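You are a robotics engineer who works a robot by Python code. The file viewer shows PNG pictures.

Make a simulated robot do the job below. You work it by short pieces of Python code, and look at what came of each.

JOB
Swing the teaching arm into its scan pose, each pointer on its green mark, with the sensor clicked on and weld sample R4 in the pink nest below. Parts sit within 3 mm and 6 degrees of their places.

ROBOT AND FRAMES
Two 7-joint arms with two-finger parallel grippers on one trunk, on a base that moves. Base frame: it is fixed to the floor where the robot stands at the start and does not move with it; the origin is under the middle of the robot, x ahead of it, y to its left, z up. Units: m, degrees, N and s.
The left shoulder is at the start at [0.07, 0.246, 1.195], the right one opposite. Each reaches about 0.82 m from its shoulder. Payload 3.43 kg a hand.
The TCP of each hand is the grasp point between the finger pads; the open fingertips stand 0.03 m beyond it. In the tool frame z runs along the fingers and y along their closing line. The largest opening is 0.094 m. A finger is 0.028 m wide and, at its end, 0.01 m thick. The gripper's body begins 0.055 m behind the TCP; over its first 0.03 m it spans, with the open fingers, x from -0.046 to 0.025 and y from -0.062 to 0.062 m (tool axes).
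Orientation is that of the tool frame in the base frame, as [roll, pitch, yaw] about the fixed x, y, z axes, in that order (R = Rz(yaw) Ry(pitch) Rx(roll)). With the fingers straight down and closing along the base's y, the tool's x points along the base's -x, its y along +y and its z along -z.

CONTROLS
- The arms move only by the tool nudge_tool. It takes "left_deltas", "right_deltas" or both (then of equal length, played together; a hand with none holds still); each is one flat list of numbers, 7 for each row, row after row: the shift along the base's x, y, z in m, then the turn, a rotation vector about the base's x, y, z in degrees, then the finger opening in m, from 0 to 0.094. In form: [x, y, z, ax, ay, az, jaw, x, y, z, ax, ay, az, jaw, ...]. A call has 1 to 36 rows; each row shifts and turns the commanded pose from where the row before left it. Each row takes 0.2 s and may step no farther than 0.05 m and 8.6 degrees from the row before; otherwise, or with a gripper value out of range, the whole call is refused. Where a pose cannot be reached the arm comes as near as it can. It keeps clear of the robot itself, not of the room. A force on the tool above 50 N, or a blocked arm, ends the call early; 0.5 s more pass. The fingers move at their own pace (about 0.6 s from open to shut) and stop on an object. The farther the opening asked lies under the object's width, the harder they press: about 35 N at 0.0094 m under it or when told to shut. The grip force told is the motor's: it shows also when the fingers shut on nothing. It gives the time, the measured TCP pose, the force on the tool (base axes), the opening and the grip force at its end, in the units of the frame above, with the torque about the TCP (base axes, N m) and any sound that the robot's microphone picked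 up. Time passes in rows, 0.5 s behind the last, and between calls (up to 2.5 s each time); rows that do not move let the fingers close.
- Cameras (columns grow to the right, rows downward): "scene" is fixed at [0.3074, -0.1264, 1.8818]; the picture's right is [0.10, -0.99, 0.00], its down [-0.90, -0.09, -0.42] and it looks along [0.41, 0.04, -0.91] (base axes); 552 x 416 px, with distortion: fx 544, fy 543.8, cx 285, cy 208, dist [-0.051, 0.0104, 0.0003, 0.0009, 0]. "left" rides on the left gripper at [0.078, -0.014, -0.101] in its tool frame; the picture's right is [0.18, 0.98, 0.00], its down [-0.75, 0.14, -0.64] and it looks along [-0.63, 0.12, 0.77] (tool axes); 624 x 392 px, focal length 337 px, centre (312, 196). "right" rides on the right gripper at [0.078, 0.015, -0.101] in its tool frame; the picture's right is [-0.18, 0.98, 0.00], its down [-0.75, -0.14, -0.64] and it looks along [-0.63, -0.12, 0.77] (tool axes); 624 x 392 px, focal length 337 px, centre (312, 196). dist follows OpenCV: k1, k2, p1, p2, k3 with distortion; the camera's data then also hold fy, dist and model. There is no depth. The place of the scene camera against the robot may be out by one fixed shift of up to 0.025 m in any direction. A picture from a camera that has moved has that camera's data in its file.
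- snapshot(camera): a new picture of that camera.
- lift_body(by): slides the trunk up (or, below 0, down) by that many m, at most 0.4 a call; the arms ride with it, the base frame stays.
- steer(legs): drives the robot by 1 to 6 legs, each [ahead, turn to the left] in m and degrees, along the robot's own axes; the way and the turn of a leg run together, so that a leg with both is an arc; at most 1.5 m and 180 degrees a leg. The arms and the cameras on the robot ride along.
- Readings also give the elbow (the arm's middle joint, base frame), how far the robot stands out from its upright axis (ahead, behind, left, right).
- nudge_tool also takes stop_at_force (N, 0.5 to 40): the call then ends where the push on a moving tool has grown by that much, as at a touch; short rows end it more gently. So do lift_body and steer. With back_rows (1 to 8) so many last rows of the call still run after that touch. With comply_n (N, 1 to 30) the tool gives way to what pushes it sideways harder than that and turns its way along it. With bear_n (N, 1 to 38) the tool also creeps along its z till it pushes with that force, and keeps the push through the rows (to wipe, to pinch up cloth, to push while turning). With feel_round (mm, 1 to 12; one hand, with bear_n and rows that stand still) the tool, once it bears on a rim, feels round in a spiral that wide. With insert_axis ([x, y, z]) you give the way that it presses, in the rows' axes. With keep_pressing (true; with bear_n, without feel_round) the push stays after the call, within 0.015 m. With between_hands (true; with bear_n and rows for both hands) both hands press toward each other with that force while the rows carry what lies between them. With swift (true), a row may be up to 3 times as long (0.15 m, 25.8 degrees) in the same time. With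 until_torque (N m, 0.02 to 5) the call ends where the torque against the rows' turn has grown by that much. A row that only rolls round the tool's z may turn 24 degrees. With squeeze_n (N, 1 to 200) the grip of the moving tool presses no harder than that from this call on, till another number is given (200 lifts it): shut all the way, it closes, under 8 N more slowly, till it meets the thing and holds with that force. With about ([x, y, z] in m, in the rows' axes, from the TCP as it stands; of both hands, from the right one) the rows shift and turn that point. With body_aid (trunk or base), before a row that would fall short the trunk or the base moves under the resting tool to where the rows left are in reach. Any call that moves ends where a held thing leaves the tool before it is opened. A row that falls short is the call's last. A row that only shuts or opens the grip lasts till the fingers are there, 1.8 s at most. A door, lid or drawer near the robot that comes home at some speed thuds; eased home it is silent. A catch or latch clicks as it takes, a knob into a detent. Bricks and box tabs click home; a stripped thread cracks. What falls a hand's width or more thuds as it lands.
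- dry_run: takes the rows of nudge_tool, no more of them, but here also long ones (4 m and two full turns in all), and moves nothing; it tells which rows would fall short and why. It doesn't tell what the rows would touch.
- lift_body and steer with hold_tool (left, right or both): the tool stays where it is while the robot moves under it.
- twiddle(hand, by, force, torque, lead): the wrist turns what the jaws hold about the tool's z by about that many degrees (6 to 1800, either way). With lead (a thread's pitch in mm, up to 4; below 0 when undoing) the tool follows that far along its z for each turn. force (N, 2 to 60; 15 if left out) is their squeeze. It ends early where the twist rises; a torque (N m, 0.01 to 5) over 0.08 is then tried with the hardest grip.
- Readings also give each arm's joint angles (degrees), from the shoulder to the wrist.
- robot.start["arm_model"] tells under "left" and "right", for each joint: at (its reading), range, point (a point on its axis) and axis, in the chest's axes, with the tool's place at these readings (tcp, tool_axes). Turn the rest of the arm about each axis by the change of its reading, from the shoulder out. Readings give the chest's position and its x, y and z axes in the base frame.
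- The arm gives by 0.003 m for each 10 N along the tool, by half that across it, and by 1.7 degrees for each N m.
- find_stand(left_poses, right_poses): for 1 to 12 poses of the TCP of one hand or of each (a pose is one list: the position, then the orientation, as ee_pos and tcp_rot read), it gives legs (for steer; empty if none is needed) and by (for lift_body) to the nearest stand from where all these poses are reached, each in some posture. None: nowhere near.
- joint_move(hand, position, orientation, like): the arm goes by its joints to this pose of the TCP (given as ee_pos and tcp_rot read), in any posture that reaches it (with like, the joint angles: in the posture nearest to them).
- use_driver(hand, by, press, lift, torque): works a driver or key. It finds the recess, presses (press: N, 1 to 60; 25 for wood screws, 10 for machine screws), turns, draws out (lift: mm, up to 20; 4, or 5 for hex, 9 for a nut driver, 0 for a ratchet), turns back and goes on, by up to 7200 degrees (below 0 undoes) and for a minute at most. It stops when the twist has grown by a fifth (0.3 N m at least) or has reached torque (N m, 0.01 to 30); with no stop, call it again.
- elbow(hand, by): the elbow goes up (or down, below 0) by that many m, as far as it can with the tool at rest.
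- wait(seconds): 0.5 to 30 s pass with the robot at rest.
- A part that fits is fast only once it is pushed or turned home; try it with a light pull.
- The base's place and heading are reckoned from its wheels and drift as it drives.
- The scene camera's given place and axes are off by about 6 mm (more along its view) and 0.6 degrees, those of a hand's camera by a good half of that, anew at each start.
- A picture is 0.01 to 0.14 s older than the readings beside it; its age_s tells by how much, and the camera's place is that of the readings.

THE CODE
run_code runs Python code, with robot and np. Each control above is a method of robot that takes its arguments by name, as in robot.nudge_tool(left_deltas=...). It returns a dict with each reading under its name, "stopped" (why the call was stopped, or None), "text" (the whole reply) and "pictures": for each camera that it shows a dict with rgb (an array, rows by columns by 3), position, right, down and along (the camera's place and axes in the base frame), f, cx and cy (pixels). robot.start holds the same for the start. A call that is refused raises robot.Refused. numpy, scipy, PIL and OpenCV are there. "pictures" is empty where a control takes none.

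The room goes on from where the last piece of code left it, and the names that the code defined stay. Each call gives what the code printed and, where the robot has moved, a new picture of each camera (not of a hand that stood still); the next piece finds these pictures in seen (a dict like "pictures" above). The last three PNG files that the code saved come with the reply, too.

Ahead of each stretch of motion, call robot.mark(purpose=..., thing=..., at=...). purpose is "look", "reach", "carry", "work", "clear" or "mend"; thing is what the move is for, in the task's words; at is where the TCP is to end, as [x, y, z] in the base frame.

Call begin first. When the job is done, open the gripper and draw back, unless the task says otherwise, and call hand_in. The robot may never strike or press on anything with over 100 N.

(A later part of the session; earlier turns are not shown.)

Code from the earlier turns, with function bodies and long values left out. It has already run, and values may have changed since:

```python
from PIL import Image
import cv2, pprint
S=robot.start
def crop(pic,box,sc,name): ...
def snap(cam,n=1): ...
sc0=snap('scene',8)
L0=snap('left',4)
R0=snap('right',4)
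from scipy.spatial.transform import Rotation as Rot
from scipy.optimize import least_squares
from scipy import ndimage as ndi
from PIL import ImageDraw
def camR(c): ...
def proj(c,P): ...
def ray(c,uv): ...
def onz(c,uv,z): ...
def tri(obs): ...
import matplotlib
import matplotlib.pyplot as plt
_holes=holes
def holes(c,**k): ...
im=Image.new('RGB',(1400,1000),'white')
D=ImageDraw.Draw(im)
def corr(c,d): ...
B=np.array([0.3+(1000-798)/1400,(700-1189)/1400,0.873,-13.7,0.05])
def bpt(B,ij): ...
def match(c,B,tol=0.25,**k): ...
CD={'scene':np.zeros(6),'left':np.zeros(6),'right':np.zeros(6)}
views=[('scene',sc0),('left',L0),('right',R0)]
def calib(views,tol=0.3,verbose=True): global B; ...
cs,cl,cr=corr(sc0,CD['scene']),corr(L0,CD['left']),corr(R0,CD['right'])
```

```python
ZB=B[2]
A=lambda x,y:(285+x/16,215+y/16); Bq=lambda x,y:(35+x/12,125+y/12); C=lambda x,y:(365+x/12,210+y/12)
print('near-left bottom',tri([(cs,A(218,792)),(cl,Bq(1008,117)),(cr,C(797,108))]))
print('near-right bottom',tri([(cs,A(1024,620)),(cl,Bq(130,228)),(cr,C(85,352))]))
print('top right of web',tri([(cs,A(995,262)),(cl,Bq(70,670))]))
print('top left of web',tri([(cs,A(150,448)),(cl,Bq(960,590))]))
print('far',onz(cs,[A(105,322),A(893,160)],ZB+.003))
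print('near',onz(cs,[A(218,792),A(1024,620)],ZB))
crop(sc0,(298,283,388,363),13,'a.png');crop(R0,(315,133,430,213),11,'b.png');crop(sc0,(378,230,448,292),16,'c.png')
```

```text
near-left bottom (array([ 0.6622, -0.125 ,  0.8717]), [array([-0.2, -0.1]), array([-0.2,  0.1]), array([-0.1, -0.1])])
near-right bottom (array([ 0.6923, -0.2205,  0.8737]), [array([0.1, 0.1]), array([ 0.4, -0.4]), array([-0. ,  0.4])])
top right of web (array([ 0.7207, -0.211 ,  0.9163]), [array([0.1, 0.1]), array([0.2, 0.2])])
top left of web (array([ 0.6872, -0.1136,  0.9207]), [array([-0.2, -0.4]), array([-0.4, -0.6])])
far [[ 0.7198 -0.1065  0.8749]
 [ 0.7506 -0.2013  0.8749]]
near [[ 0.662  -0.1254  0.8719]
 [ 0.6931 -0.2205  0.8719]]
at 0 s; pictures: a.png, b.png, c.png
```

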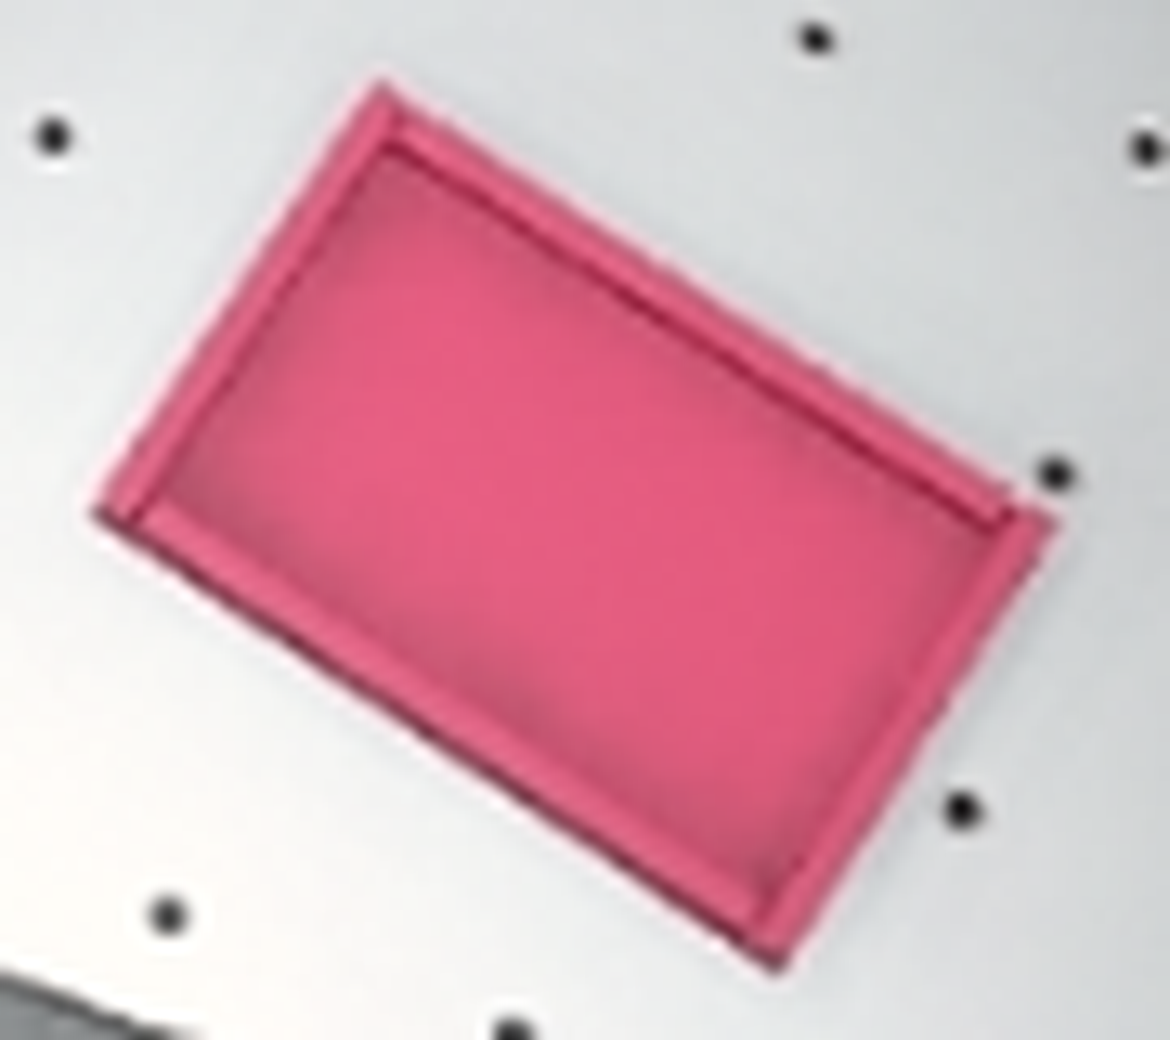

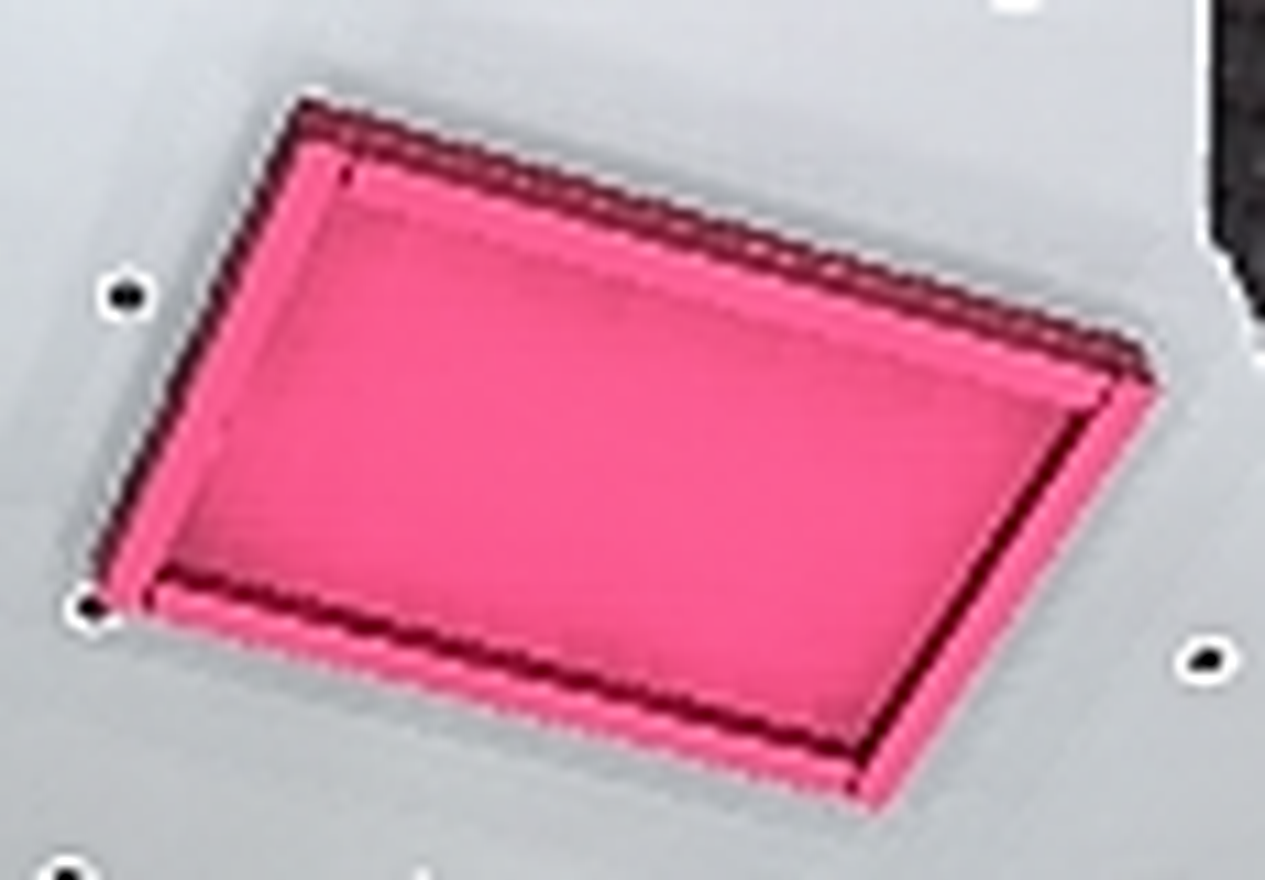

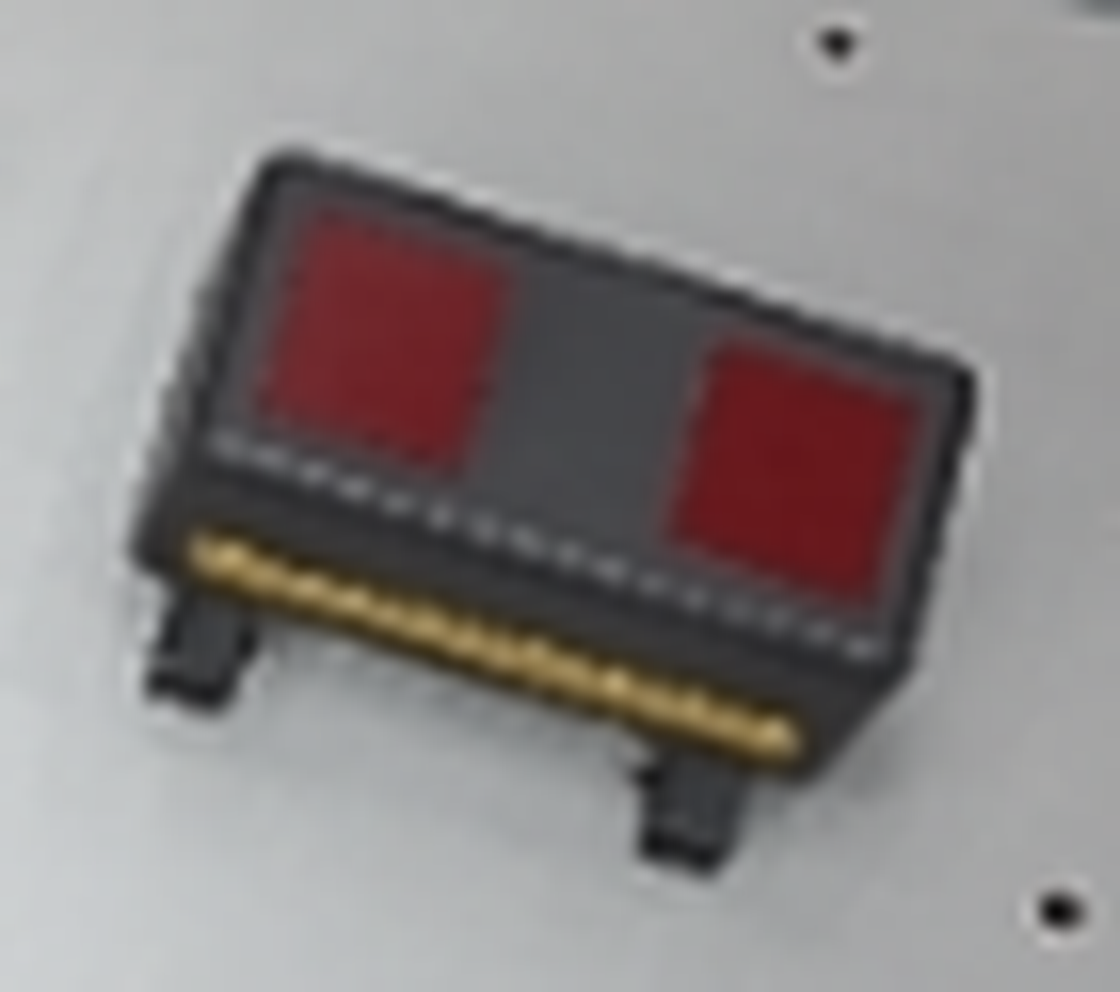

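```python
A=lambda x,y:(298+x/13,283+y/13); C=lambda x,y:(315+x/11,133+y/11)
for n,a,c in (('FL',(383,78),(882,815)),('FR',(1060,522),(108,610)),('NR',(778,960),(303,143)),('NL',(95,505),(1165,385))):
    print(n,tri([(cs,A(*a)),(cr,C(*c))]),onz(cr,C(*c),0.880))
print('NR bottom',onz(cr,C(303,95),ZB),onz(cs,A(778,978),ZB))
crop(sc0,(55,70,135,165),12,'a.png');crop(sc0,(185,100,275,255),8,'b.png');crop(L0,(175,150,290,265),10,'c.png')
```

```text
FL (array([ 0.6154, -0.1826,  0.8835]), [array([-0.2,  0. ]), array([-0.2,  0.1])]) [[ 0.6187 -0.1817  0.88  ]]
FR (array([ 0.5601, -0.28  ,  0.8853]), [array([-0.4,  0. ]), array([-0.5,  0.2])]) [[ 0.5642 -0.2798  0.88  ]]
NR (array([ 0.4974, -0.2453,  0.881 ]), [array([ 0.4, -0.1]), array([ 0.5, -0.2])]) [[ 0.4983 -0.246   0.88  ]]
NL (array([ 0.5504, -0.1465,  0.8825]), [array([-0.2,  0.1]), array([-0.2,  0.1])]) [[ 0.5522 -0.1455  0.88  ]]
NR bottom [[ 0.4968 -0.2453  0.8719]] [[ 0.4964 -0.2458  0.8719]]
at 0 s; pictures: a.png, b.png, c.png
```

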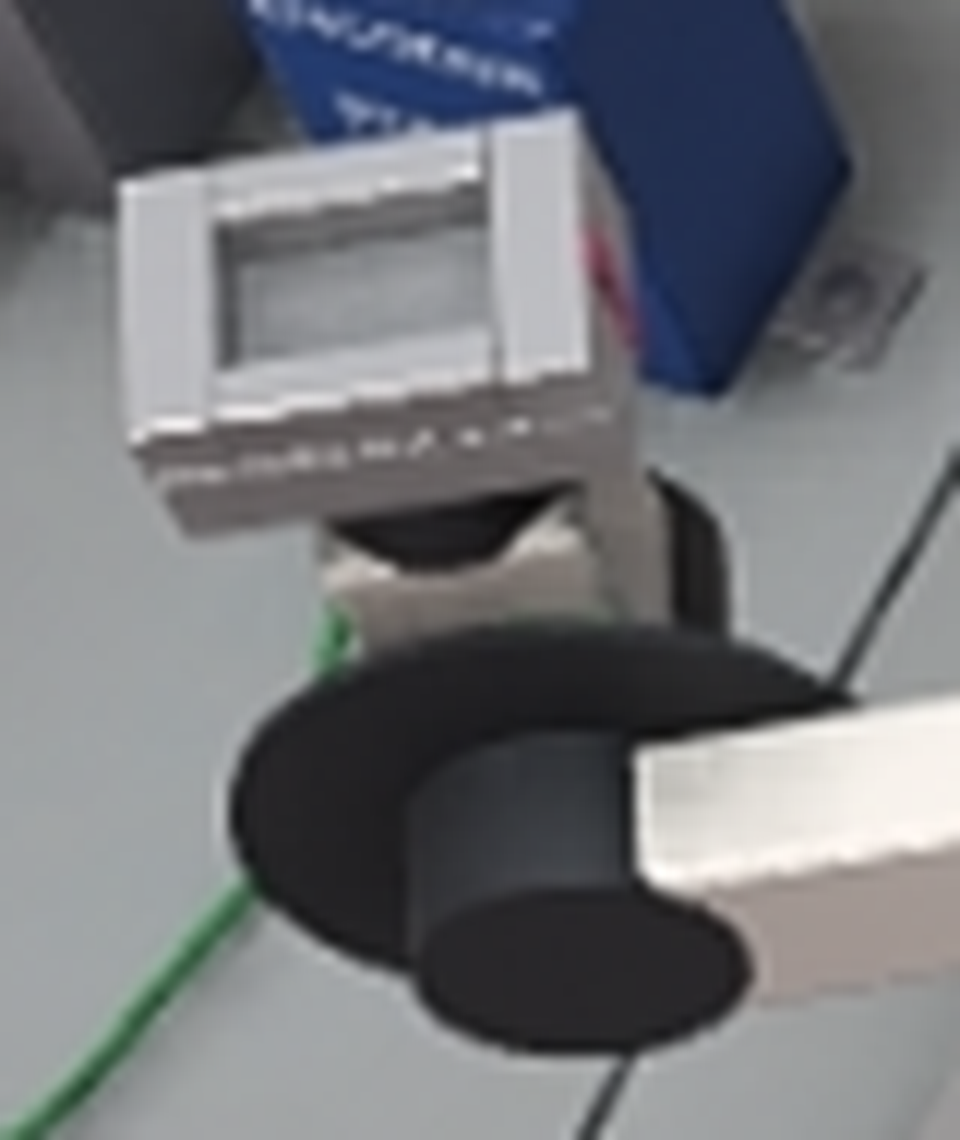

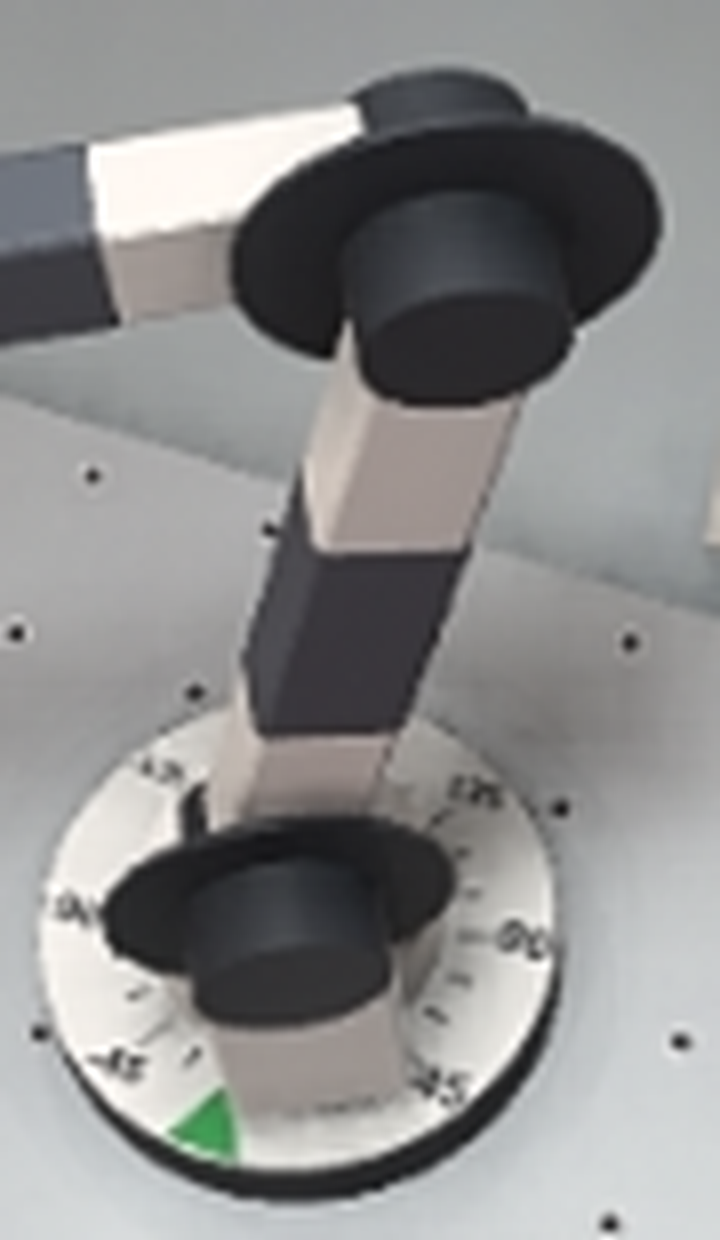

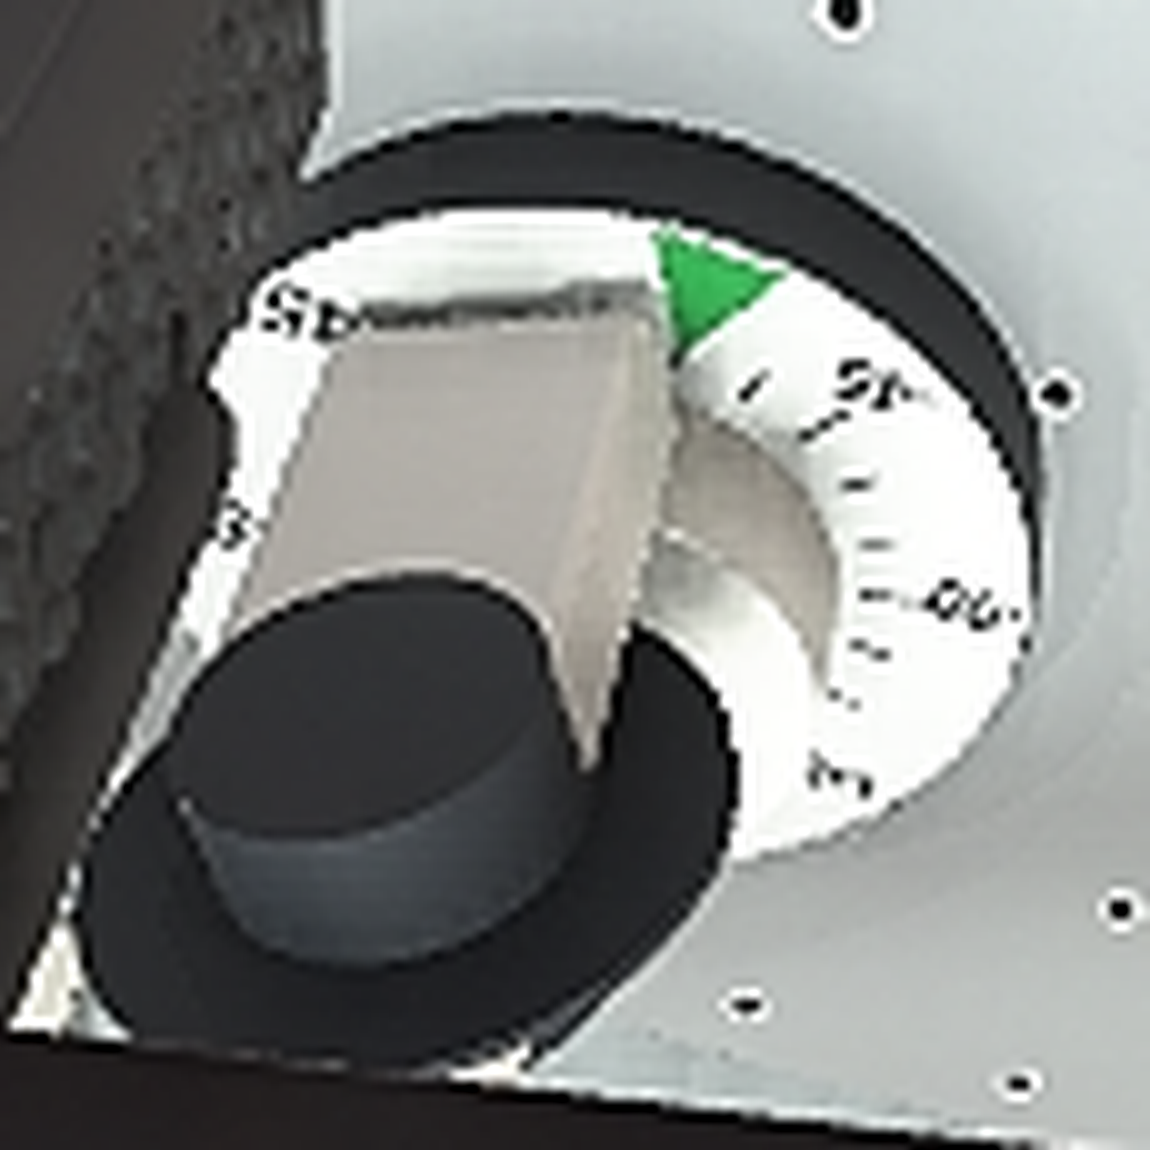

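```python
Sa=lambda x,y:(55+x/12,70+y/12); Sb=lambda x,y:(185+x/8,100+y/8); Lc=lambda x,y:(175+x/10,150+y/10)
print('green',tri([(cs,Sb(168,1133)),(cl,Lc(795,272))]),tri([(cs,Sb(240,1165)),(cl,Lc(650,228))]),tri([(cs,Sb(222,1085)),(cl,Lc(678,365))]))
print('sh hub face',tri([(cs,Sb(292,985)),(cl,Lc(358,705))]))
def circ(C,n,r,N=60):
    n=np.array(n,float);n/=np.linalg.norm(n);a=np.cross(n,[0,0,1.]) if abs(n[2])<.9 else np.cross(n,[1.,0,0]);a/=np.linalg.norm(a);b=np.cross(n,a)
    t=np.linspace(0,2*np.pi,N+1);return np.array(C)+r*(np.outer(np.cos(t),a)+np.outer(np.sin(t),b))
def dcirc(c,C,n,r,pts):
    q=proj(c,circ(C,n,r,240));pts=np.array(pts,float);a=q[:-1];d=q[1:]-a
    t=np.clip(((pts[:,None]-a)*d).sum(2)/(d*d).sum(1),0,1);e=pts[:,None]-(a+t[...,None]*d);k=np.argmin((e**2).sum(2),1)
    ee=e[np.arange(len(pts)),k];dd=d[k];return (ee[:,0]*dd[:,1]-ee[:,1]*dd[:,0])/np.linalg.norm(dd,axis=1)
ps=[Sb(38,930),Sb(300,1172),Sb(555,930),Sb(100,1085),Sb(480,1105),Sb(130,760),Sb(500,780)]
pl=[Lc(540,207),Lc(260,280),Lc(900,325),Lc(1030,570),Lc(900,805),Lc(750,860)]
s=least_squares(lambda x:np.r_[dcirc(cs,x[:3],[0,0,1],x[3],ps),dcirc(cl,x[:3],[0,0,1],x[3],pl)],[.72,.02,.89,.06]);print('dial',s.x,s.fun.round(1))
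BASE=s.x[:3].copy()
```

```text
green (array([0.6849, 0.0555, 0.8894]), [array([-0., -0.]), array([-0.1, -0.1])]) (array([0.6765, 0.0362, 0.8952]), [array([-0.1, -0.1]), array([-0.1, -0.2])]) (array([0.6934, 0.0421, 0.9025]), [array([-0., -0.]), array([-0., -0.])])
sh hub face (array([0.6899, 0.0167, 0.9771]), [array([0.1, 0.1]), array([0.1, 0.1])])
dial [0.7392 0.0313 0.8942 0.0635] [ 0.1 -0.   0.4  1.1 -0.8  0.2  0.5  0.2  0.  -0.8  0.2 -0.4 -0.5]
at 0 s; pictures: none, as the robot has not moved
```

```python
def frame(q1):
    a=np.radians(B[3]-90+q1); e=np.array([np.cos(a),np.sin(a),0]); n=np.array([np.sin(a),-np.cos(a),0]); return e,n
e,n=frame(-150);print(e,n)
def onplane(c,uv,P0,n):
    d=ray(c,uv);t=((np.array(P0)-c['position'])@n)/(d@n);return c['position']+d*t[:,None]
def loc(P,q1=-150):
    e,n=frame(q1);d=np.atleast_2d(P)-np.r_[BASE[:2],ZB];return np.c_[d@e,d@n,d[:,2]]
def glob(l,q1=-150):
    e,n=frame(q1);return np.r_[BASE[:2],ZB]+l[0]*e+l[1]*n+np.array([0,0,l[2]])
def fitc(obs,x0,r=None):
    s=least_squares(lambda x:np.concatenate([dcirc(c,glob(x[:3]),n,x[3] if r is None else r,p) for c,p in obs]+[[1e-3*(x[3]-x0[3])]]),x0,x_scale=.01);return s.x,s.fun.round(1)
print('sh hub',fitc([(cs,[Sb(192,1000),Sb(270,1030),Sb(390,972),Sb(300,942),Sb(350,1015)]),(cl,[Lc(410,570),Lc(548,650),Lc(290,843),Lc(165,760),Lc(240,628),Lc(470,775)])],[0,-.05,.105,.02]))
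print('sh dial',fitc([(cs,[Sb(100,922),Sb(150,860),Sb(300,825),Sb(457,875),Sb(420,928),Sb(160,970)]),(cl,[Lc(740,770),Lc(690,660),Lc(650,965),Lc(75,900),Lc(120,1010),Lc(130,790),Lc(520,1040)])],[0,-.02,.105,.04]))
for r in (.019,.02,.021):
  print(r,'el hub',fitc([(cs,[Sb(358,365),Sb(450,408),Sb(576,328),Sb(480,288),Sb(390,312),Sb(535,385)])],[0,-.015,.3,.02],r))
  print(r,'wr hub',fitc([(cs,[Sa(412,960),Sa(590,1055),Sa(757,975),Sa(580,885),Sa(470,1025),Sa(700,1035),Sa(470,905)])],[.2,.02,.3,.02],r))
for r in (.036,.038,.04):
  print(r,'el dial',fitc([(cs,[Sb(230,270),Sb(280,343),Sb(662,215),Sb(620,300),Sb(470,122),Sb(300,180),Sb(600,140)])],[0,.02,.3,.04],r))
  print(r,'wr dial',fitc([(cs,[Sa(228,820),Sa(310,932),Sa(400,972),Sa(320,690),Sa(560,640),Sa(800,690)])],[.2,.05,.3,.04],r))
```

```text
[-0.2793  0.9602  0.    ] [0.9602 0.2793 0.    ]
sh hub (array([-0.0004, -0.0521,  0.1047,  0.0223]), array([ 0.2, -0.1, -0.4,  0.6,  0. ,  0.1,  0. ,  0.3, -0. ,  0.2, -0.6,  0. ]))
sh dial (array([ 0.0002, -0.0303,  0.1046,  0.0399]), array([-0.1,  0.2, -0.5,  0.3,  0.2, -0.1, -0.3, -0.1,  0.9,  0.6, -0.8, -0.2,  0. , -0. ]))
0.019 el hub (array([-0.0565, -0.0479,  0.3521,  0.02  ]), array([-0.1,  0.1, -0. , -0.1,  0.3,  0. ,  0. ]))
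0.019 wr hub (array([ 0.1358, -0.0162,  0.3412,  0.02  ]), array([ 0.4, -0. ,  0.1, -0.4, -0.6,  0.2, -0. ,  0. ]))
0.02 el hub (array([-0.0575, -0.0272,  0.3184,  0.02  ]), array([-0.1,  0.1, -0. , -0.1,  0.3,  0. ,  0. ]))
0.02 wr hub (array([0.145 , 0.0062, 0.3069, 0.02  ]), array([ 0.4, -0. ,  0.1, -0.4, -0.6,  0.2, -0. ,  0. ]))
0.021 el hub (array([-0.0585, -0.0065,  0.2847,  0.02  ]), array([-0.1,  0.1, -0. , -0.1,  0.3,  0. ,  0. ]))
0.021 wr hub (array([0.1541, 0.0285, 0.2726, 0.02  ]), array([ 0.4, -0. ,  0.1, -0.4, -0.6,  0.2, -0. ,  0. ]))
0.036 el dial (array([-0.0556, -0.0478,  0.3828,  0.04  ]), array([ 0.2, -0. , -0.2,  0.1,  0.2, -0.4,  0.3,  0. ]))
0.036 wr dial (array([ 0.1305, -0.0132,  0.3671,  0.04  ]), array([-0.1, -0.1,  0.1,  0.2, -0.2,  0.1,  0. ]))
0.038 el dial (array([-0.0566, -0.026 ,  0.349 ,  0.04  ]), array([ 0.2, -0. , -0.2,  0.1,  0.2, -0.4,  0.3,  0. ]))
0.038 wr dial (array([0.1399, 0.0105, 0.3323, 0.04  ]), array([-0.1, -0.1,  0.1,  0.2, -0.2,  0.1,  0. ]))
0.04 el dial (array([-0.0576, -0.0041,  0.3151,  0.04  ]), array([ 0.2, -0. , -0.2,  0.1,  0.2, -0.4,  0.3,  0. ]))
0.04 wr dial (array([0.1493, 0.0343, 0.2976, 0.04  ]), array([-0.1, -0.1,  0.1,  0.2, -0.2,  0.1,  0. ]))
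at 0 s; pictures: none, as the robot has not moved
```

```python
ZT=ZB-0.010
cardpx=[[265+175/5,15+62/5],[265+1358/5,15+385/5],[265+1030/5,15+1072/5],[265+45/5,15+765/5]]
bl,br=onz(cs,[cardpx[3],cardpx[2]],ZT);print(bl,br,np.linalg.norm(bl-br))
u=(br-bl)/np.linalg.norm(br-bl)
tl=onplane(cs,cardpx[0],bl,u)[0];tr=onplane(cs,cardpx[1],br,u)[0];print(tl,tr,np.linalg.norm(tl-bl))
CARD=np.array([tl,tr,br,bl])
print('table front edge',onz(cr,[(180,81),(620,103)],ZT),onz(cl,[(215,5),(620,198)],ZT))
print('legs on floor',onz(cl,[(372,8),(550,105)],0),onz(cr,[(266,0),(502,5)],0))
Sc=lambda x,y:(378+x/16,230+y/16); Rr=lambda x,y:(150+x/3,50+y/3)
print('rails',tri([(cs,Sc(185,700)),(cr,Rr(515,543))]),tri([(cs,Sc(680,862)),(cr,Rr(407,540))]))
print('label',tri([(cs,Sc(190,552)),(cr,Rr(528,594))]),tri([(cs,Sc(800,742)),(cr,Rr(391,588))]))
for z in (.93,.94,.95): print(z,onz(cs,[Sc(275,145),Sc(980,365),Sc(905,668),Sc(180,450)],z).round(4).tolist())
crop(L0,(0,190,100,392),6,'a.png');crop(R0,(265,220,345,270),14,'b.png')
```

```text
[ 0.8722 -0.0559  0.8619] [ 0.7716 -0.4628  0.8619] 0.4191849293670413
[ 1.0153 -0.0913  1.126 ] [ 0.9175 -0.4989  1.1247] 0.3024456411113002
table front edge [[ 0.3856 -0.4249  0.8619]
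 [ 0.5098  0.098   0.8619]] [[ 0.489  -0.0042  0.8619]
 [ 0.6423  0.6135  0.8619]]
legs on floor [[0.5973 0.3229 0.    ]
 [0.7967 1.1217 0.    ]] [[ 0.4555 -0.4355  0.    ]
 [ 0.6107  0.325   0.    ]]
rails (array([ 0.6609, -0.3001,  0.8695]), [array([0.1, 0. ]), array([ 0.1, -0. ])]) (array([ 0.6454, -0.3578,  0.8722]), [array([-0.3, -0. ]), array([-0.3,  0.1])])
label (array([ 0.6687, -0.295 ,  0.9002]), [array([0.1, 0. ]), array([ 0.1, -0. ])]) (array([ 0.6526, -0.3661,  0.899 ]), [array([-0., -0.]), array([-0.,  0.])])
0.93 [[0.7085, -0.2987, 0.93], [0.6891, -0.3796, 0.93], [0.6519, -0.3704, 0.93], [0.6702, -0.2884, 0.93]]
0.94 [[0.7044, -0.2969, 0.94], [0.6852, -0.377, 0.94], [0.6484, -0.3679, 0.94], [0.6665, -0.2867, 0.94]]
0.95 [[0.7003, -0.2951, 0.95], [0.6813, -0.3743, 0.95], [0.6449, -0.3653, 0.95], [0.6628, -0.285, 0.95]]
at 0 s; pictures: a.png, b.png
```

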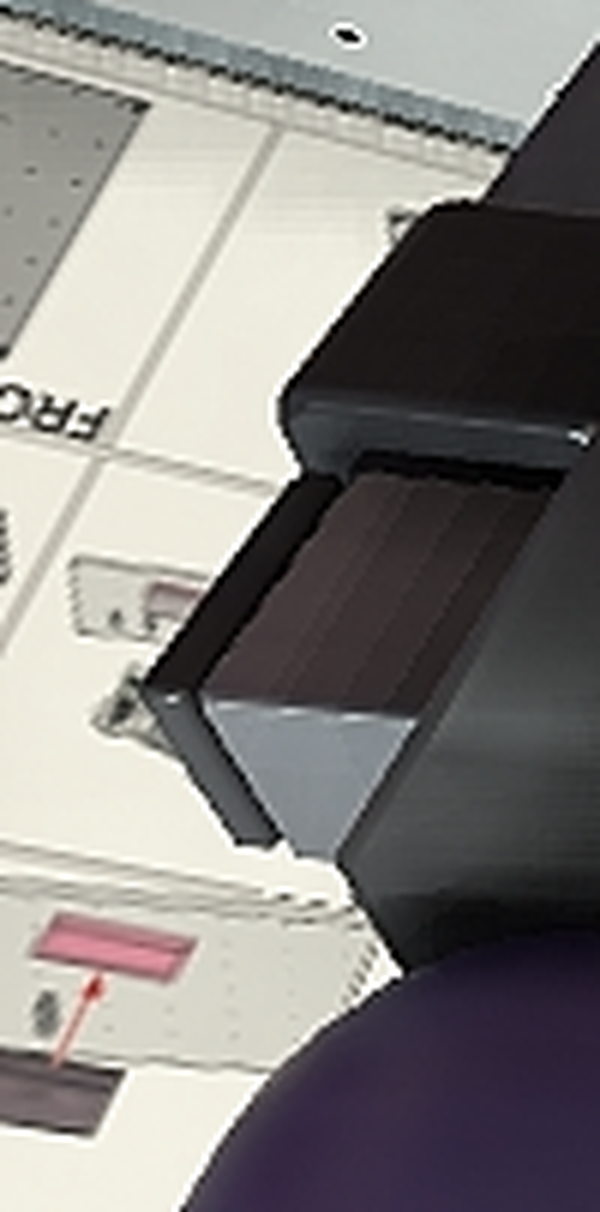

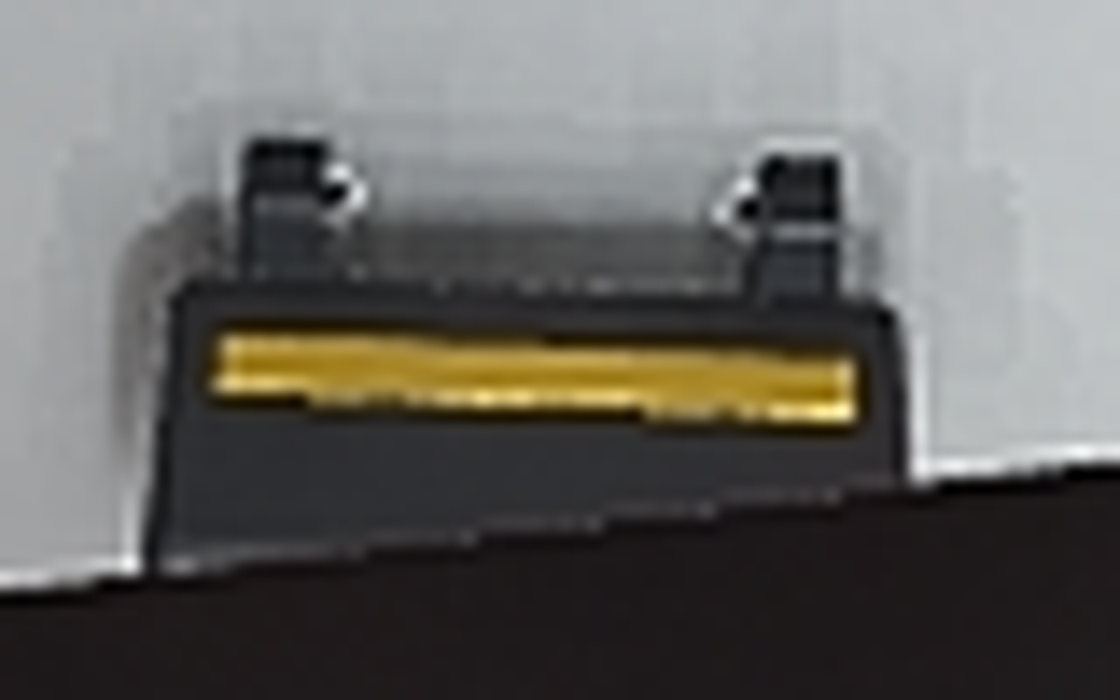

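```python
AM=S['arm_model']
def rv(a,t):
    a=np.asarray(a,float);a=a/np.linalg.norm(a);K=np.array([[0,-a[2],a[1]],[a[2],0,-a[0]],[-a[1],a[0],0]]);t=np.radians(t)
    return np.eye(3)+np.sin(t)*K+(1-np.cos(t))*K@K
def fk(h,q,full=False):
    m=AM[h];R=np.eye(3);t=np.zeros(3);pts=[];ax=[]
    for i in range(7):
        p=np.array(m['point'][i]);pts.append(R@p+t);ax.append(R@np.array(m['axis'][i]))
        Ri=rv(m['axis'][i],q[i]-m['at'][i]);t=t+R@(p-Ri@p);R=R@Ri
    P=R@np.array(m['tcp'])+t;Rt=R@np.array(m['tool_axes']).T
    return (P,Rt,np.array(pts),np.array(ax)) if full else (P,Rt)
def ik(h,P,R,q0,it=60):
    lo,hi=np.array(AM[h]['range']).T;q=np.clip(np.array(q0,float),lo,hi)
    for k in range(it):
        p,Rt,pts,ax=fk(h,q,True);er=np.r_[P-p,0.2*Rot.from_matrix(R@Rt.T).as_rotvec()]
        if np.linalg.norm(er)<2e-4: return q
        J=np.vstack([np.cross(ax,p-pts).T,0.2*ax.T]);dq=np.degrees(J.T@np.linalg.solve(J@J.T+2e-4*np.eye(6),er))
        q=np.clip(q+dq*min(1,25/np.abs(dq).max()),lo,hi)
    return None
def margin(h,q):
    lo,hi=np.array(AM[h]['range']).T;return np.minimum(q-lo,hi-q).min()
def hd(a,down=0):
    a,d=np.radians([a,down]);return np.array([np.cos(a)*np.cos(d),np.sin(a)*np.cos(d),-np.sin(d)])
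def ori(z,x):
    z=np.array(z,float);z/=np.linalg.norm(z);x=np.array(x,float);x=x-z*(x@z);x/=np.linalg.norm(x);return np.c_[x,np.cross(z,x),z]
def rpy(R): return Rot.from_matrix(R).as_euler('xyz',degrees=True)
DN=np.array([0,0,-1.]);UP=-DN
L1,L2,HS=.22,.20,.105
def chain(q):
    e,n=frame(q[0]);O=np.r_[BASE[:2],ZB+HS];d=lambda a:np.sin(np.radians(a))*e+np.cos(np.radians(a))*UP
    E=O+L1*d(q[1]);W=E+L2*d(q[1]+q[2]);return dict(e=e,n=n,O=O,E=E,W=W,d1=d(q[1]),d2=d(q[1]+q[2]),d3=d(q[1]+q[2]+q[3]))
def fore(q,s=.10,lean=20):
    c=chain(q);P=c['E']+s*c['d2']+.013*c['n'];up=np.cross(c['n'],c['d2']);up*=np.sign(up[2]);l=np.radians(lean)
    return P,ori(-up*np.cos(l)+c['d2']*np.sin(l),c['d2'])
cF=chain([-15,30,75,75]);WF=cF['W']+.04*cF['n'];print(WF)
poses={'sample':('right',np.array([.7064,-.1634,.917]),ori(DN,hd(-71.9))),
'nest':('right',np.array([.5557,-.2136,.92]),ori(DN,hd(-118.8))),
'sensorH':('right',np.array([.679,-.335,.92]),ori(hd(76.2,10),UP)),
'insertH':('right',np.array([.5557,-.2136,1.0]),ori(hd(-28.8,-10),DN)),
'wristR0':('right',WF+[0,0,.06],ori(hd(-28.8),UP)),'wristR1':('right',WF-[0,0,.06],ori(hd(-28.8),DN)),
'wristL0':('left',WF+[0,0,.06],ori(hd(-28.8),DN)),'wristL1':('left',WF-[0,0,.06],ori(hd(-28.8),UP)),
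'rollR':('right',WF-[0,0,.08],ori(hd(61),UP))}
for i,q in enumerate(([-150,-15,105,-90],[-80,-15,105,-90],[-15,-15,105,-90],[-15,30,75,-90])): poses['fore%d'%i]=('left',)+fore(q)
rng=np.random.default_rng(0)
def best(h,P,R,stand,N=14):
    Rz=rv(UP,stand[2]);Pc=Rz.T@(P-np.array([stand[0],stand[1],stand[3]]));Rc=Rz.T@R;lo,hi=np.array(AM[h]['range']).T;out=[]
    for k in range(N):
        q0=np.array(AM[h]['at'])+rng.normal(size=7)*np.array([30,20,30,20,60,30,90])*(k>0)
        q=ik(h,Pc,Rc,q0)
        if q is not None: out.append((margin(h,q),q))
    return max(out,key=lambda t:t[0]) if out else None
for stand in ([.12,0,0,1.195],[.15,-.02,-14,1.195]):
    print(stand)
    for k,(h,P,R) in poses.items():
        b=best(h,P,R,stand);print('  ',k,None if b is None else (round(b[0]),b[1].round()))
```

```text
[ 0.5582 -0.2152  1.1157]
[0.12, 0, 0, 1.195]
   sample (54, array([ 85.,  31.,  83.,  75., -63., -95., -35.]))
   nest (27, array([119.,  48.,  42., 117., -64., -70.,  17.]))
   sensorH (56, array([ 68.,  59.,  79.,  58.,  30., -88.,  86.]))
   insertH (0, array([  53.,   49.,   79.,  128., -157., -162.,  172.]))
   wristR0 None
   wristR1 (0, array([ 123.,   17.,   33.,  140.,  -74., -164., -131.]))
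   wristL0 (11, array([ 126.,  -12.,   68.,  107., -132.,  -90.,  152.]))
   wristL1 (16, array([ 86.,  -7.,  70., 101., -41.,  98.,  78.]))
   rollR (20, array([138.,  97.,  15., 124.,  21., -38.,  63.]))
   fore0 None
   fore1 None
   fore2 (24, array([ 118.,    1.,   62.,   41.,    5., -114.,  135.]))
   fore3 (1, array([128., -22.,  48.,  45.,   9., -99., 140.]))
[0.15, -0.02, -14, 1.195]
   sample (30, array([  74.,    7.,  100.,   62.,  -73., -109.,  -34.]))
   nest (35, array([105.,  31.,  60., 109., -63., -77.,  20.]))
   sensorH (51, array([ 82.,  36.,  54.,  53.,  47., -89.,  81.]))
   insertH (13, array([  26.,   31.,  102.,  121.,  151., -117.,  123.]))
   wristR0 (5, array([ 124.,   22.,   63.,  139.,  -84., -155.,   10.]))
   wristR1 (0, array([ 115.,    7.,   46.,  132.,  -79., -164., -141.]))
   wristL0 (11, array([ 126.,    3.,   67.,  124., -120., -111.,  161.]))
   wristL1 (26, array([ 97.,   3.,  61., 118., -45., 124.,  75.]))
   rollR (23, array([112.,  60.,  36., 121.,  65., -45.,  34.]))
   fore0 (35, array([ 135.,   21.,   44.,   71.,   -7., -128.,   15.]))
   fore1 (36, array([ 134.,   26.,   47.,   73.,   11., -127.,   86.]))
   fore2 (32, array([133.,  35.,  55.,  81.,  -6., -99., 140.]))
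   fore3 (24, array([139.,   5.,  49.,  83.,  -5., -84., 148.]))
at 0 s; pictures: none, as the robot has not moved
```

```python
def cardview(c,name,box=(0,0,1,1),W=1500):
    tl,tr,br,bl=CARD;w=box[2]-box[0];h=box[3]-box[1];Hh=int(W*h*.3/(w*.42))
    U,V=np.meshgrid(np.linspace(box[0],box[2],W),np.linspace(box[1],box[3],Hh))
    P=tl+U[...,None]*(tr-tl)+V[...,None]*(bl-tl);q=(proj(c,P.reshape(-1,3))-.5).reshape(Hh,W,2).astype(np.float32)
    im=Image.fromarray(cv2.remap(c['rgb'],q[...,0],q[...,1],cv2.INTER_CUBIC));im.save(name);return im
cardview(cl,'a.png',(.24,.08,.52,.42),900);cardview(cs,'b.png',(.24,.08,.52,.42),900)
```

```text
at 0 s; pictures: a.png, b.png
```

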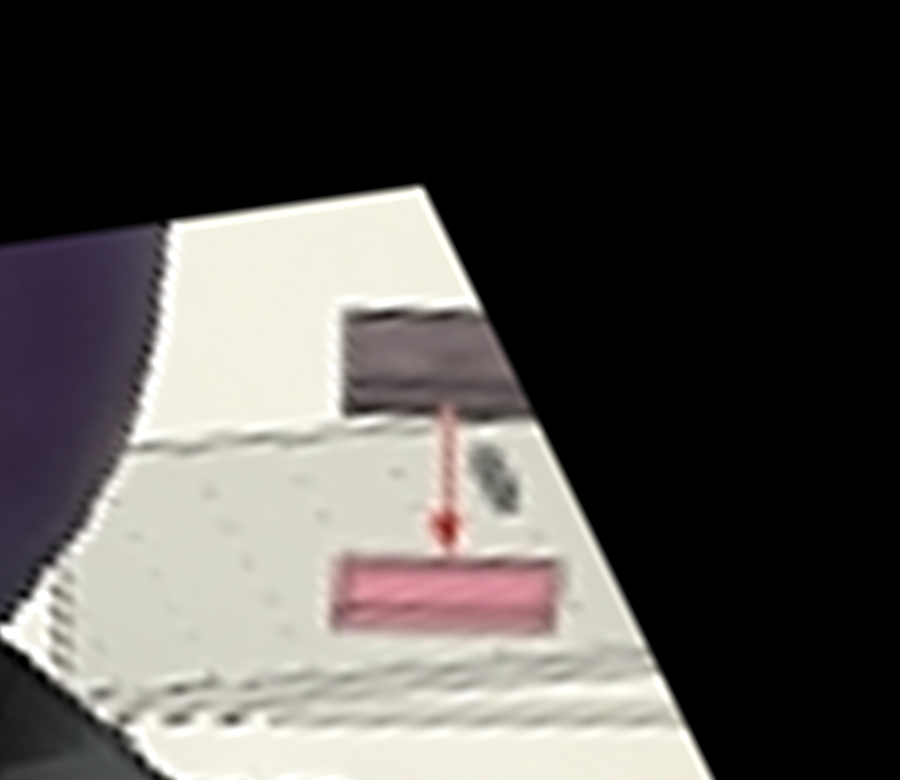

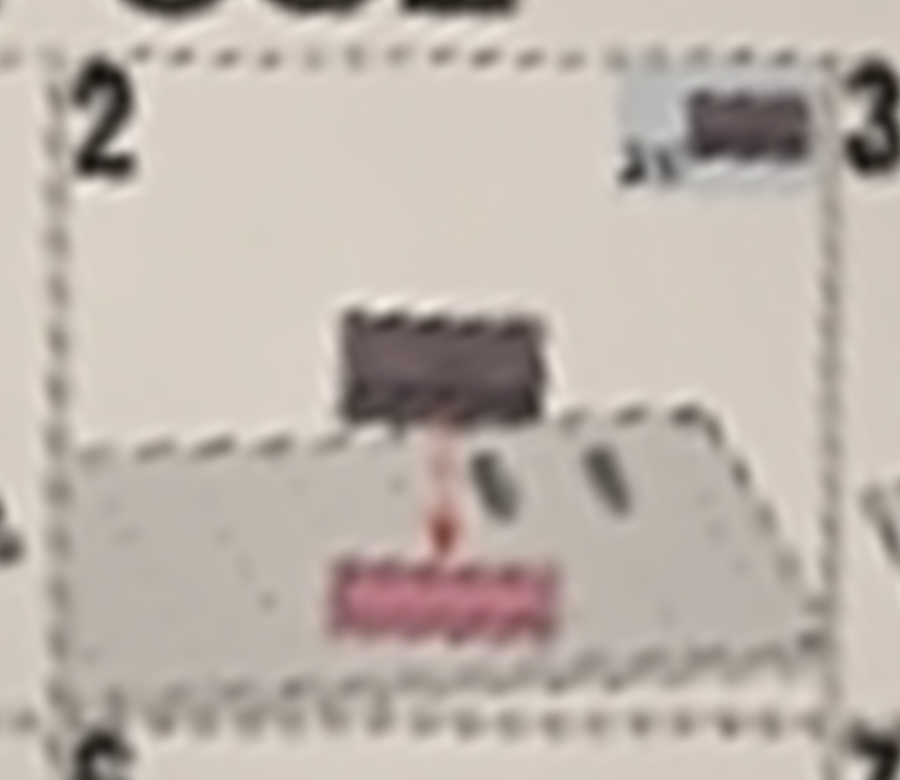

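```python
def Rof(r,h): return Rot.from_euler('xyz',r[h+'_tcp_rot'],degrees=True).as_matrix()
def Pof(r,h): return np.array(r[h+'_ee_pos'],float)
MOUNT={}
for h,c in (('left',cl),('right',cr)):
    R=Rof(S,h);MOUNT[h]=(R.T@(c['position']-Pof(S,h)),camR(c)@R)
def vcam(h,P,R):
    p,M=MOUNT[h];A=M@R.T;return dict(position=P+R@p,right=A[0],down=A[1],along=A[2],f=336.6,cx=312.,cy=196.)
m=Image.new('L',(624,392),0);D=ImageDraw.Draw(m)
D.polygon([(190,133),(207,133),(230,182),(217,268),(100,280),(72,295),(148,183)],fill=255)
D.polygon([(425,95),(447,91),(474,123),(492,123),(562,208),(599,243),(595,340),(535,232),(453,240),(425,155)],fill=255)
D.polygon([(100,278),(535,230),(624,360),(624,392),(50,392),(58,330)],fill=255)
MASK={'right':ndi.binary_dilation(np.array(m)>0,iterations=6)};MASK['left']=MASK['right'][:,::-1]
def vis(h,c,P):
    P=np.atleast_2d(P);q=proj(c,P);ok=((P-c['position'])@c['along']>0.02)&(q[:,0]>8)&(q[:,0]<616)&(q[:,1]>8)&(q[:,1]<384)
    qi=np.clip(q.astype(int),0,[623,391]);return ok&~MASK[h][qi[:,1],qi[:,0]]
cp=lambda u,v:CARD[0]+u*(CARD[1]-CARD[0])+v*(CARD[3]-CARD[0])
pts=np.array([cp(*a) for a in [(.345,.21),(.415,.27),(.31,.92),(.36,.87),(.335,.8),(.86,.64),(.86,.49),(.82,.91)]])
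dv=(CARD[3]-CARD[0]);dv/=np.linalg.norm(dv)*1000
R_s=ori(DN,hd(173));P_s=np.array([.436,-.30,1.152]);R_g=ori(DN,hd(-71.9));P_g=np.array([.7064,-.1634,.98])
ang=lambda A,Bm:np.degrees(np.linalg.norm(Rot.from_matrix(A@Bm.T).as_rotvec()))
out=[]
for k in range(30000):
    P=np.array([rng.uniform(.58,.74),rng.uniform(-.32,-.14),rng.uniform(1.0,1.15)])
    yaw=rng.uniform(-20,70);R=ori(hd(rng.uniform(-60,30),rng.uniform(35,80)),hd(180+yaw,20));c=vcam('right',P,R)
    if not vis('right',c,pts).all(): continue
    rs=np.linalg.norm(proj(c,pts+dv)-proj(c,pts),axis=1)
    det=(np.linalg.norm(P-P_s)+np.linalg.norm(P-P_g)-np.linalg.norm(P_g-P_s))+0.002*(ang(R,R_s)+ang(R,R_g)-ang(R_s,R_g))
    out.append((rs.min()+rs[0]*.5-3*det,rs.round(2),det,P,R))
out.sort(key=lambda t:-t[0]);print(len(out))
for o in out[:6]: print(round(o[0],2),o[1],round(o[2],3),o[3],o[4][:,2].round(2),o[4][:,0].round(2))
```

```text
825
1.02 [0.9  0.93 1.01 1.02 1.   1.25 1.21 1.31] 0.109 [ 0.7046 -0.2104  1.1006] [ 0.46  0.21 -0.86] [-0.85 -0.17 -0.5 ]
0.99 [0.77 0.79 0.84 0.85 0.83 0.99 0.96 1.02] 0.053 [ 0.6389 -0.2225  1.0953] [ 0.49 -0.07 -0.87] [-0.79 -0.45 -0.41]
0.99 [0.95 0.96 0.9  0.92 0.92 1.03 1.04 1.  ] 0.131 [ 0.7241 -0.1937  1.1289] [ 0.32 -0.05 -0.95] [-0.93 -0.2  -0.31]
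0.98 [0.79 0.82 0.84 0.85 0.84 0.98 0.96 1.  ] 0.072 [ 0.6493 -0.1795  1.1121] [ 0.43  0.02 -0.9 ] [-0.86 -0.3  -0.42]
0.97 [0.87 0.89 0.96 0.96 0.95 1.02 0.99 1.05] 0.11 [ 0.6964 -0.1556  1.1018] [ 0.43 -0.08 -0.9 ] [-0.89 -0.18 -0.42]
0.97 [0.89 0.9  0.92 0.92 0.92 1.   0.99 1.01] 0.124 [ 0.7045 -0.233   1.131 ] [ 0.38 -0.03 -0.92] [-0.92 -0.14 -0.38]
at 0 s; pictures: none, as the robot has not moved
```

```python
def show(r,hs=('left','right')):
    print('t',r['clock'],'stopped',r['stopped'],'base',r['robot x, y, heading'],'chest',r['chest position'])
    for h in hs: print(h,r[h+'_ee_pos'],r[h+'_tcp_rot'],'F',r[h+'_contact_force'],'T',r[h+'_ft_torque'],'w',r[h+'_width'],r[h+'_grasp_force'],'q',r[h+'_joint angles'])
    ex=[l for l in r['text'].split('\n') if not l.startswith(('left_','right_','clock','chest','robot x','stands','trunk'))]
    print(ex)
robot.mark(purpose='reach',thing='weld sample R4',at=[0.436,-0.30,1.152])
last=robot.steer(legs=[[0.13,-7]]);show(last)
```

```text
t 1.7 stopped None base [0.134, -0.0096, -7.2] chest [0.1336, -0.0086, 1.1962]
left [0.6192, 0.0259, 1.1575] [180.0, -0.1, 172.8] F [0.0, 0.0, 0.7] T [0.02, 0.0, 0.02] w 0.094 0.0 q [151.7, 13.9, 38.0, 96.2, -5.1, -83.5, 65.2]
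right [0.4357, -0.3043, 1.152] [180.0, 0.0, 172.8] F [0.2, 0.1, 0.1] T [0.03, 0.0, 0.0] w 0.0939 0.0 q [169.6, 66.9, 36.3, 132.9, -20.7, -111.2, 88.8]
[]
at 2 s; pictures: scene, right, left
```

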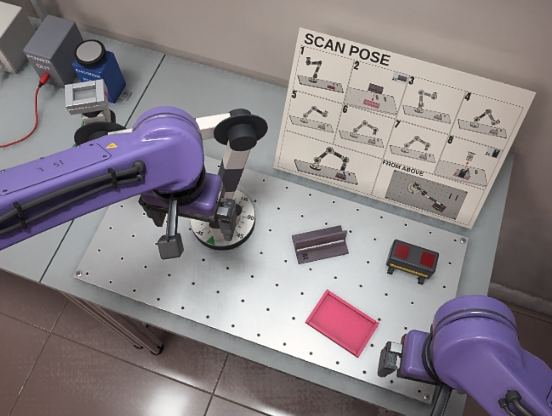

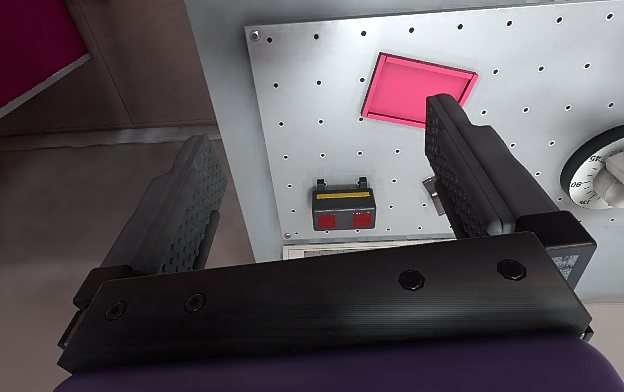

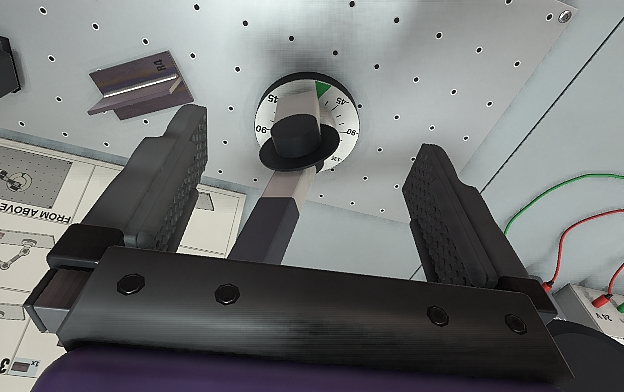

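```python
def localize(c,name,tol=.25,pr=True,**k):
    c0=corr(c,CD[name]);d=np.zeros(6)
    for it in range(3):
        h,ij=match(corr(c0,d),B,tol if it==0 else .06,**k)
        if len(h)<3: print('few holes',len(h));return c0
        s=least_squares(lambda x:np.r_[((proj(corr(c0,x),bpt(B,ij))-h)/.3).ravel(),x/np.r_[[.004]*3,[.5]*3]],d,loss='soft_l1',x_scale='jac');d=s.x
    c1=corr(c0,d);e=proj(c1,bpt(B,ij))-h
    if pr: print(name,len(h),'rms',np.sqrt((e**2).mean()).round(2),'dpos',c1['position']-c0['position'],'drot',np.degrees(Rot.from_matrix(camR(c1).T@camR(c0)).as_rotvec()).round(2))
    return c1
L1p=snap('left',4);R1p=snap('right',4)
cl1=localize(L1p,'left');cr1=localize(R1p,'right')
cardview(cl1,'a.png');crop(L1p,(80,40,200,130),10,'b.png');crop(R1p,(295,165,390,245),12,'c.png')
```

```text
left 37 rms 0.08 dpos [-0.0027  0.0021  0.002 ] drot [0.04 0.   0.19]
right 39 rms 0.1 dpos [0.002  0.0023 0.0003] drot [-0.01 -0.1   0.24]
at 2 s; pictures: a.png, b.png, c.png
```

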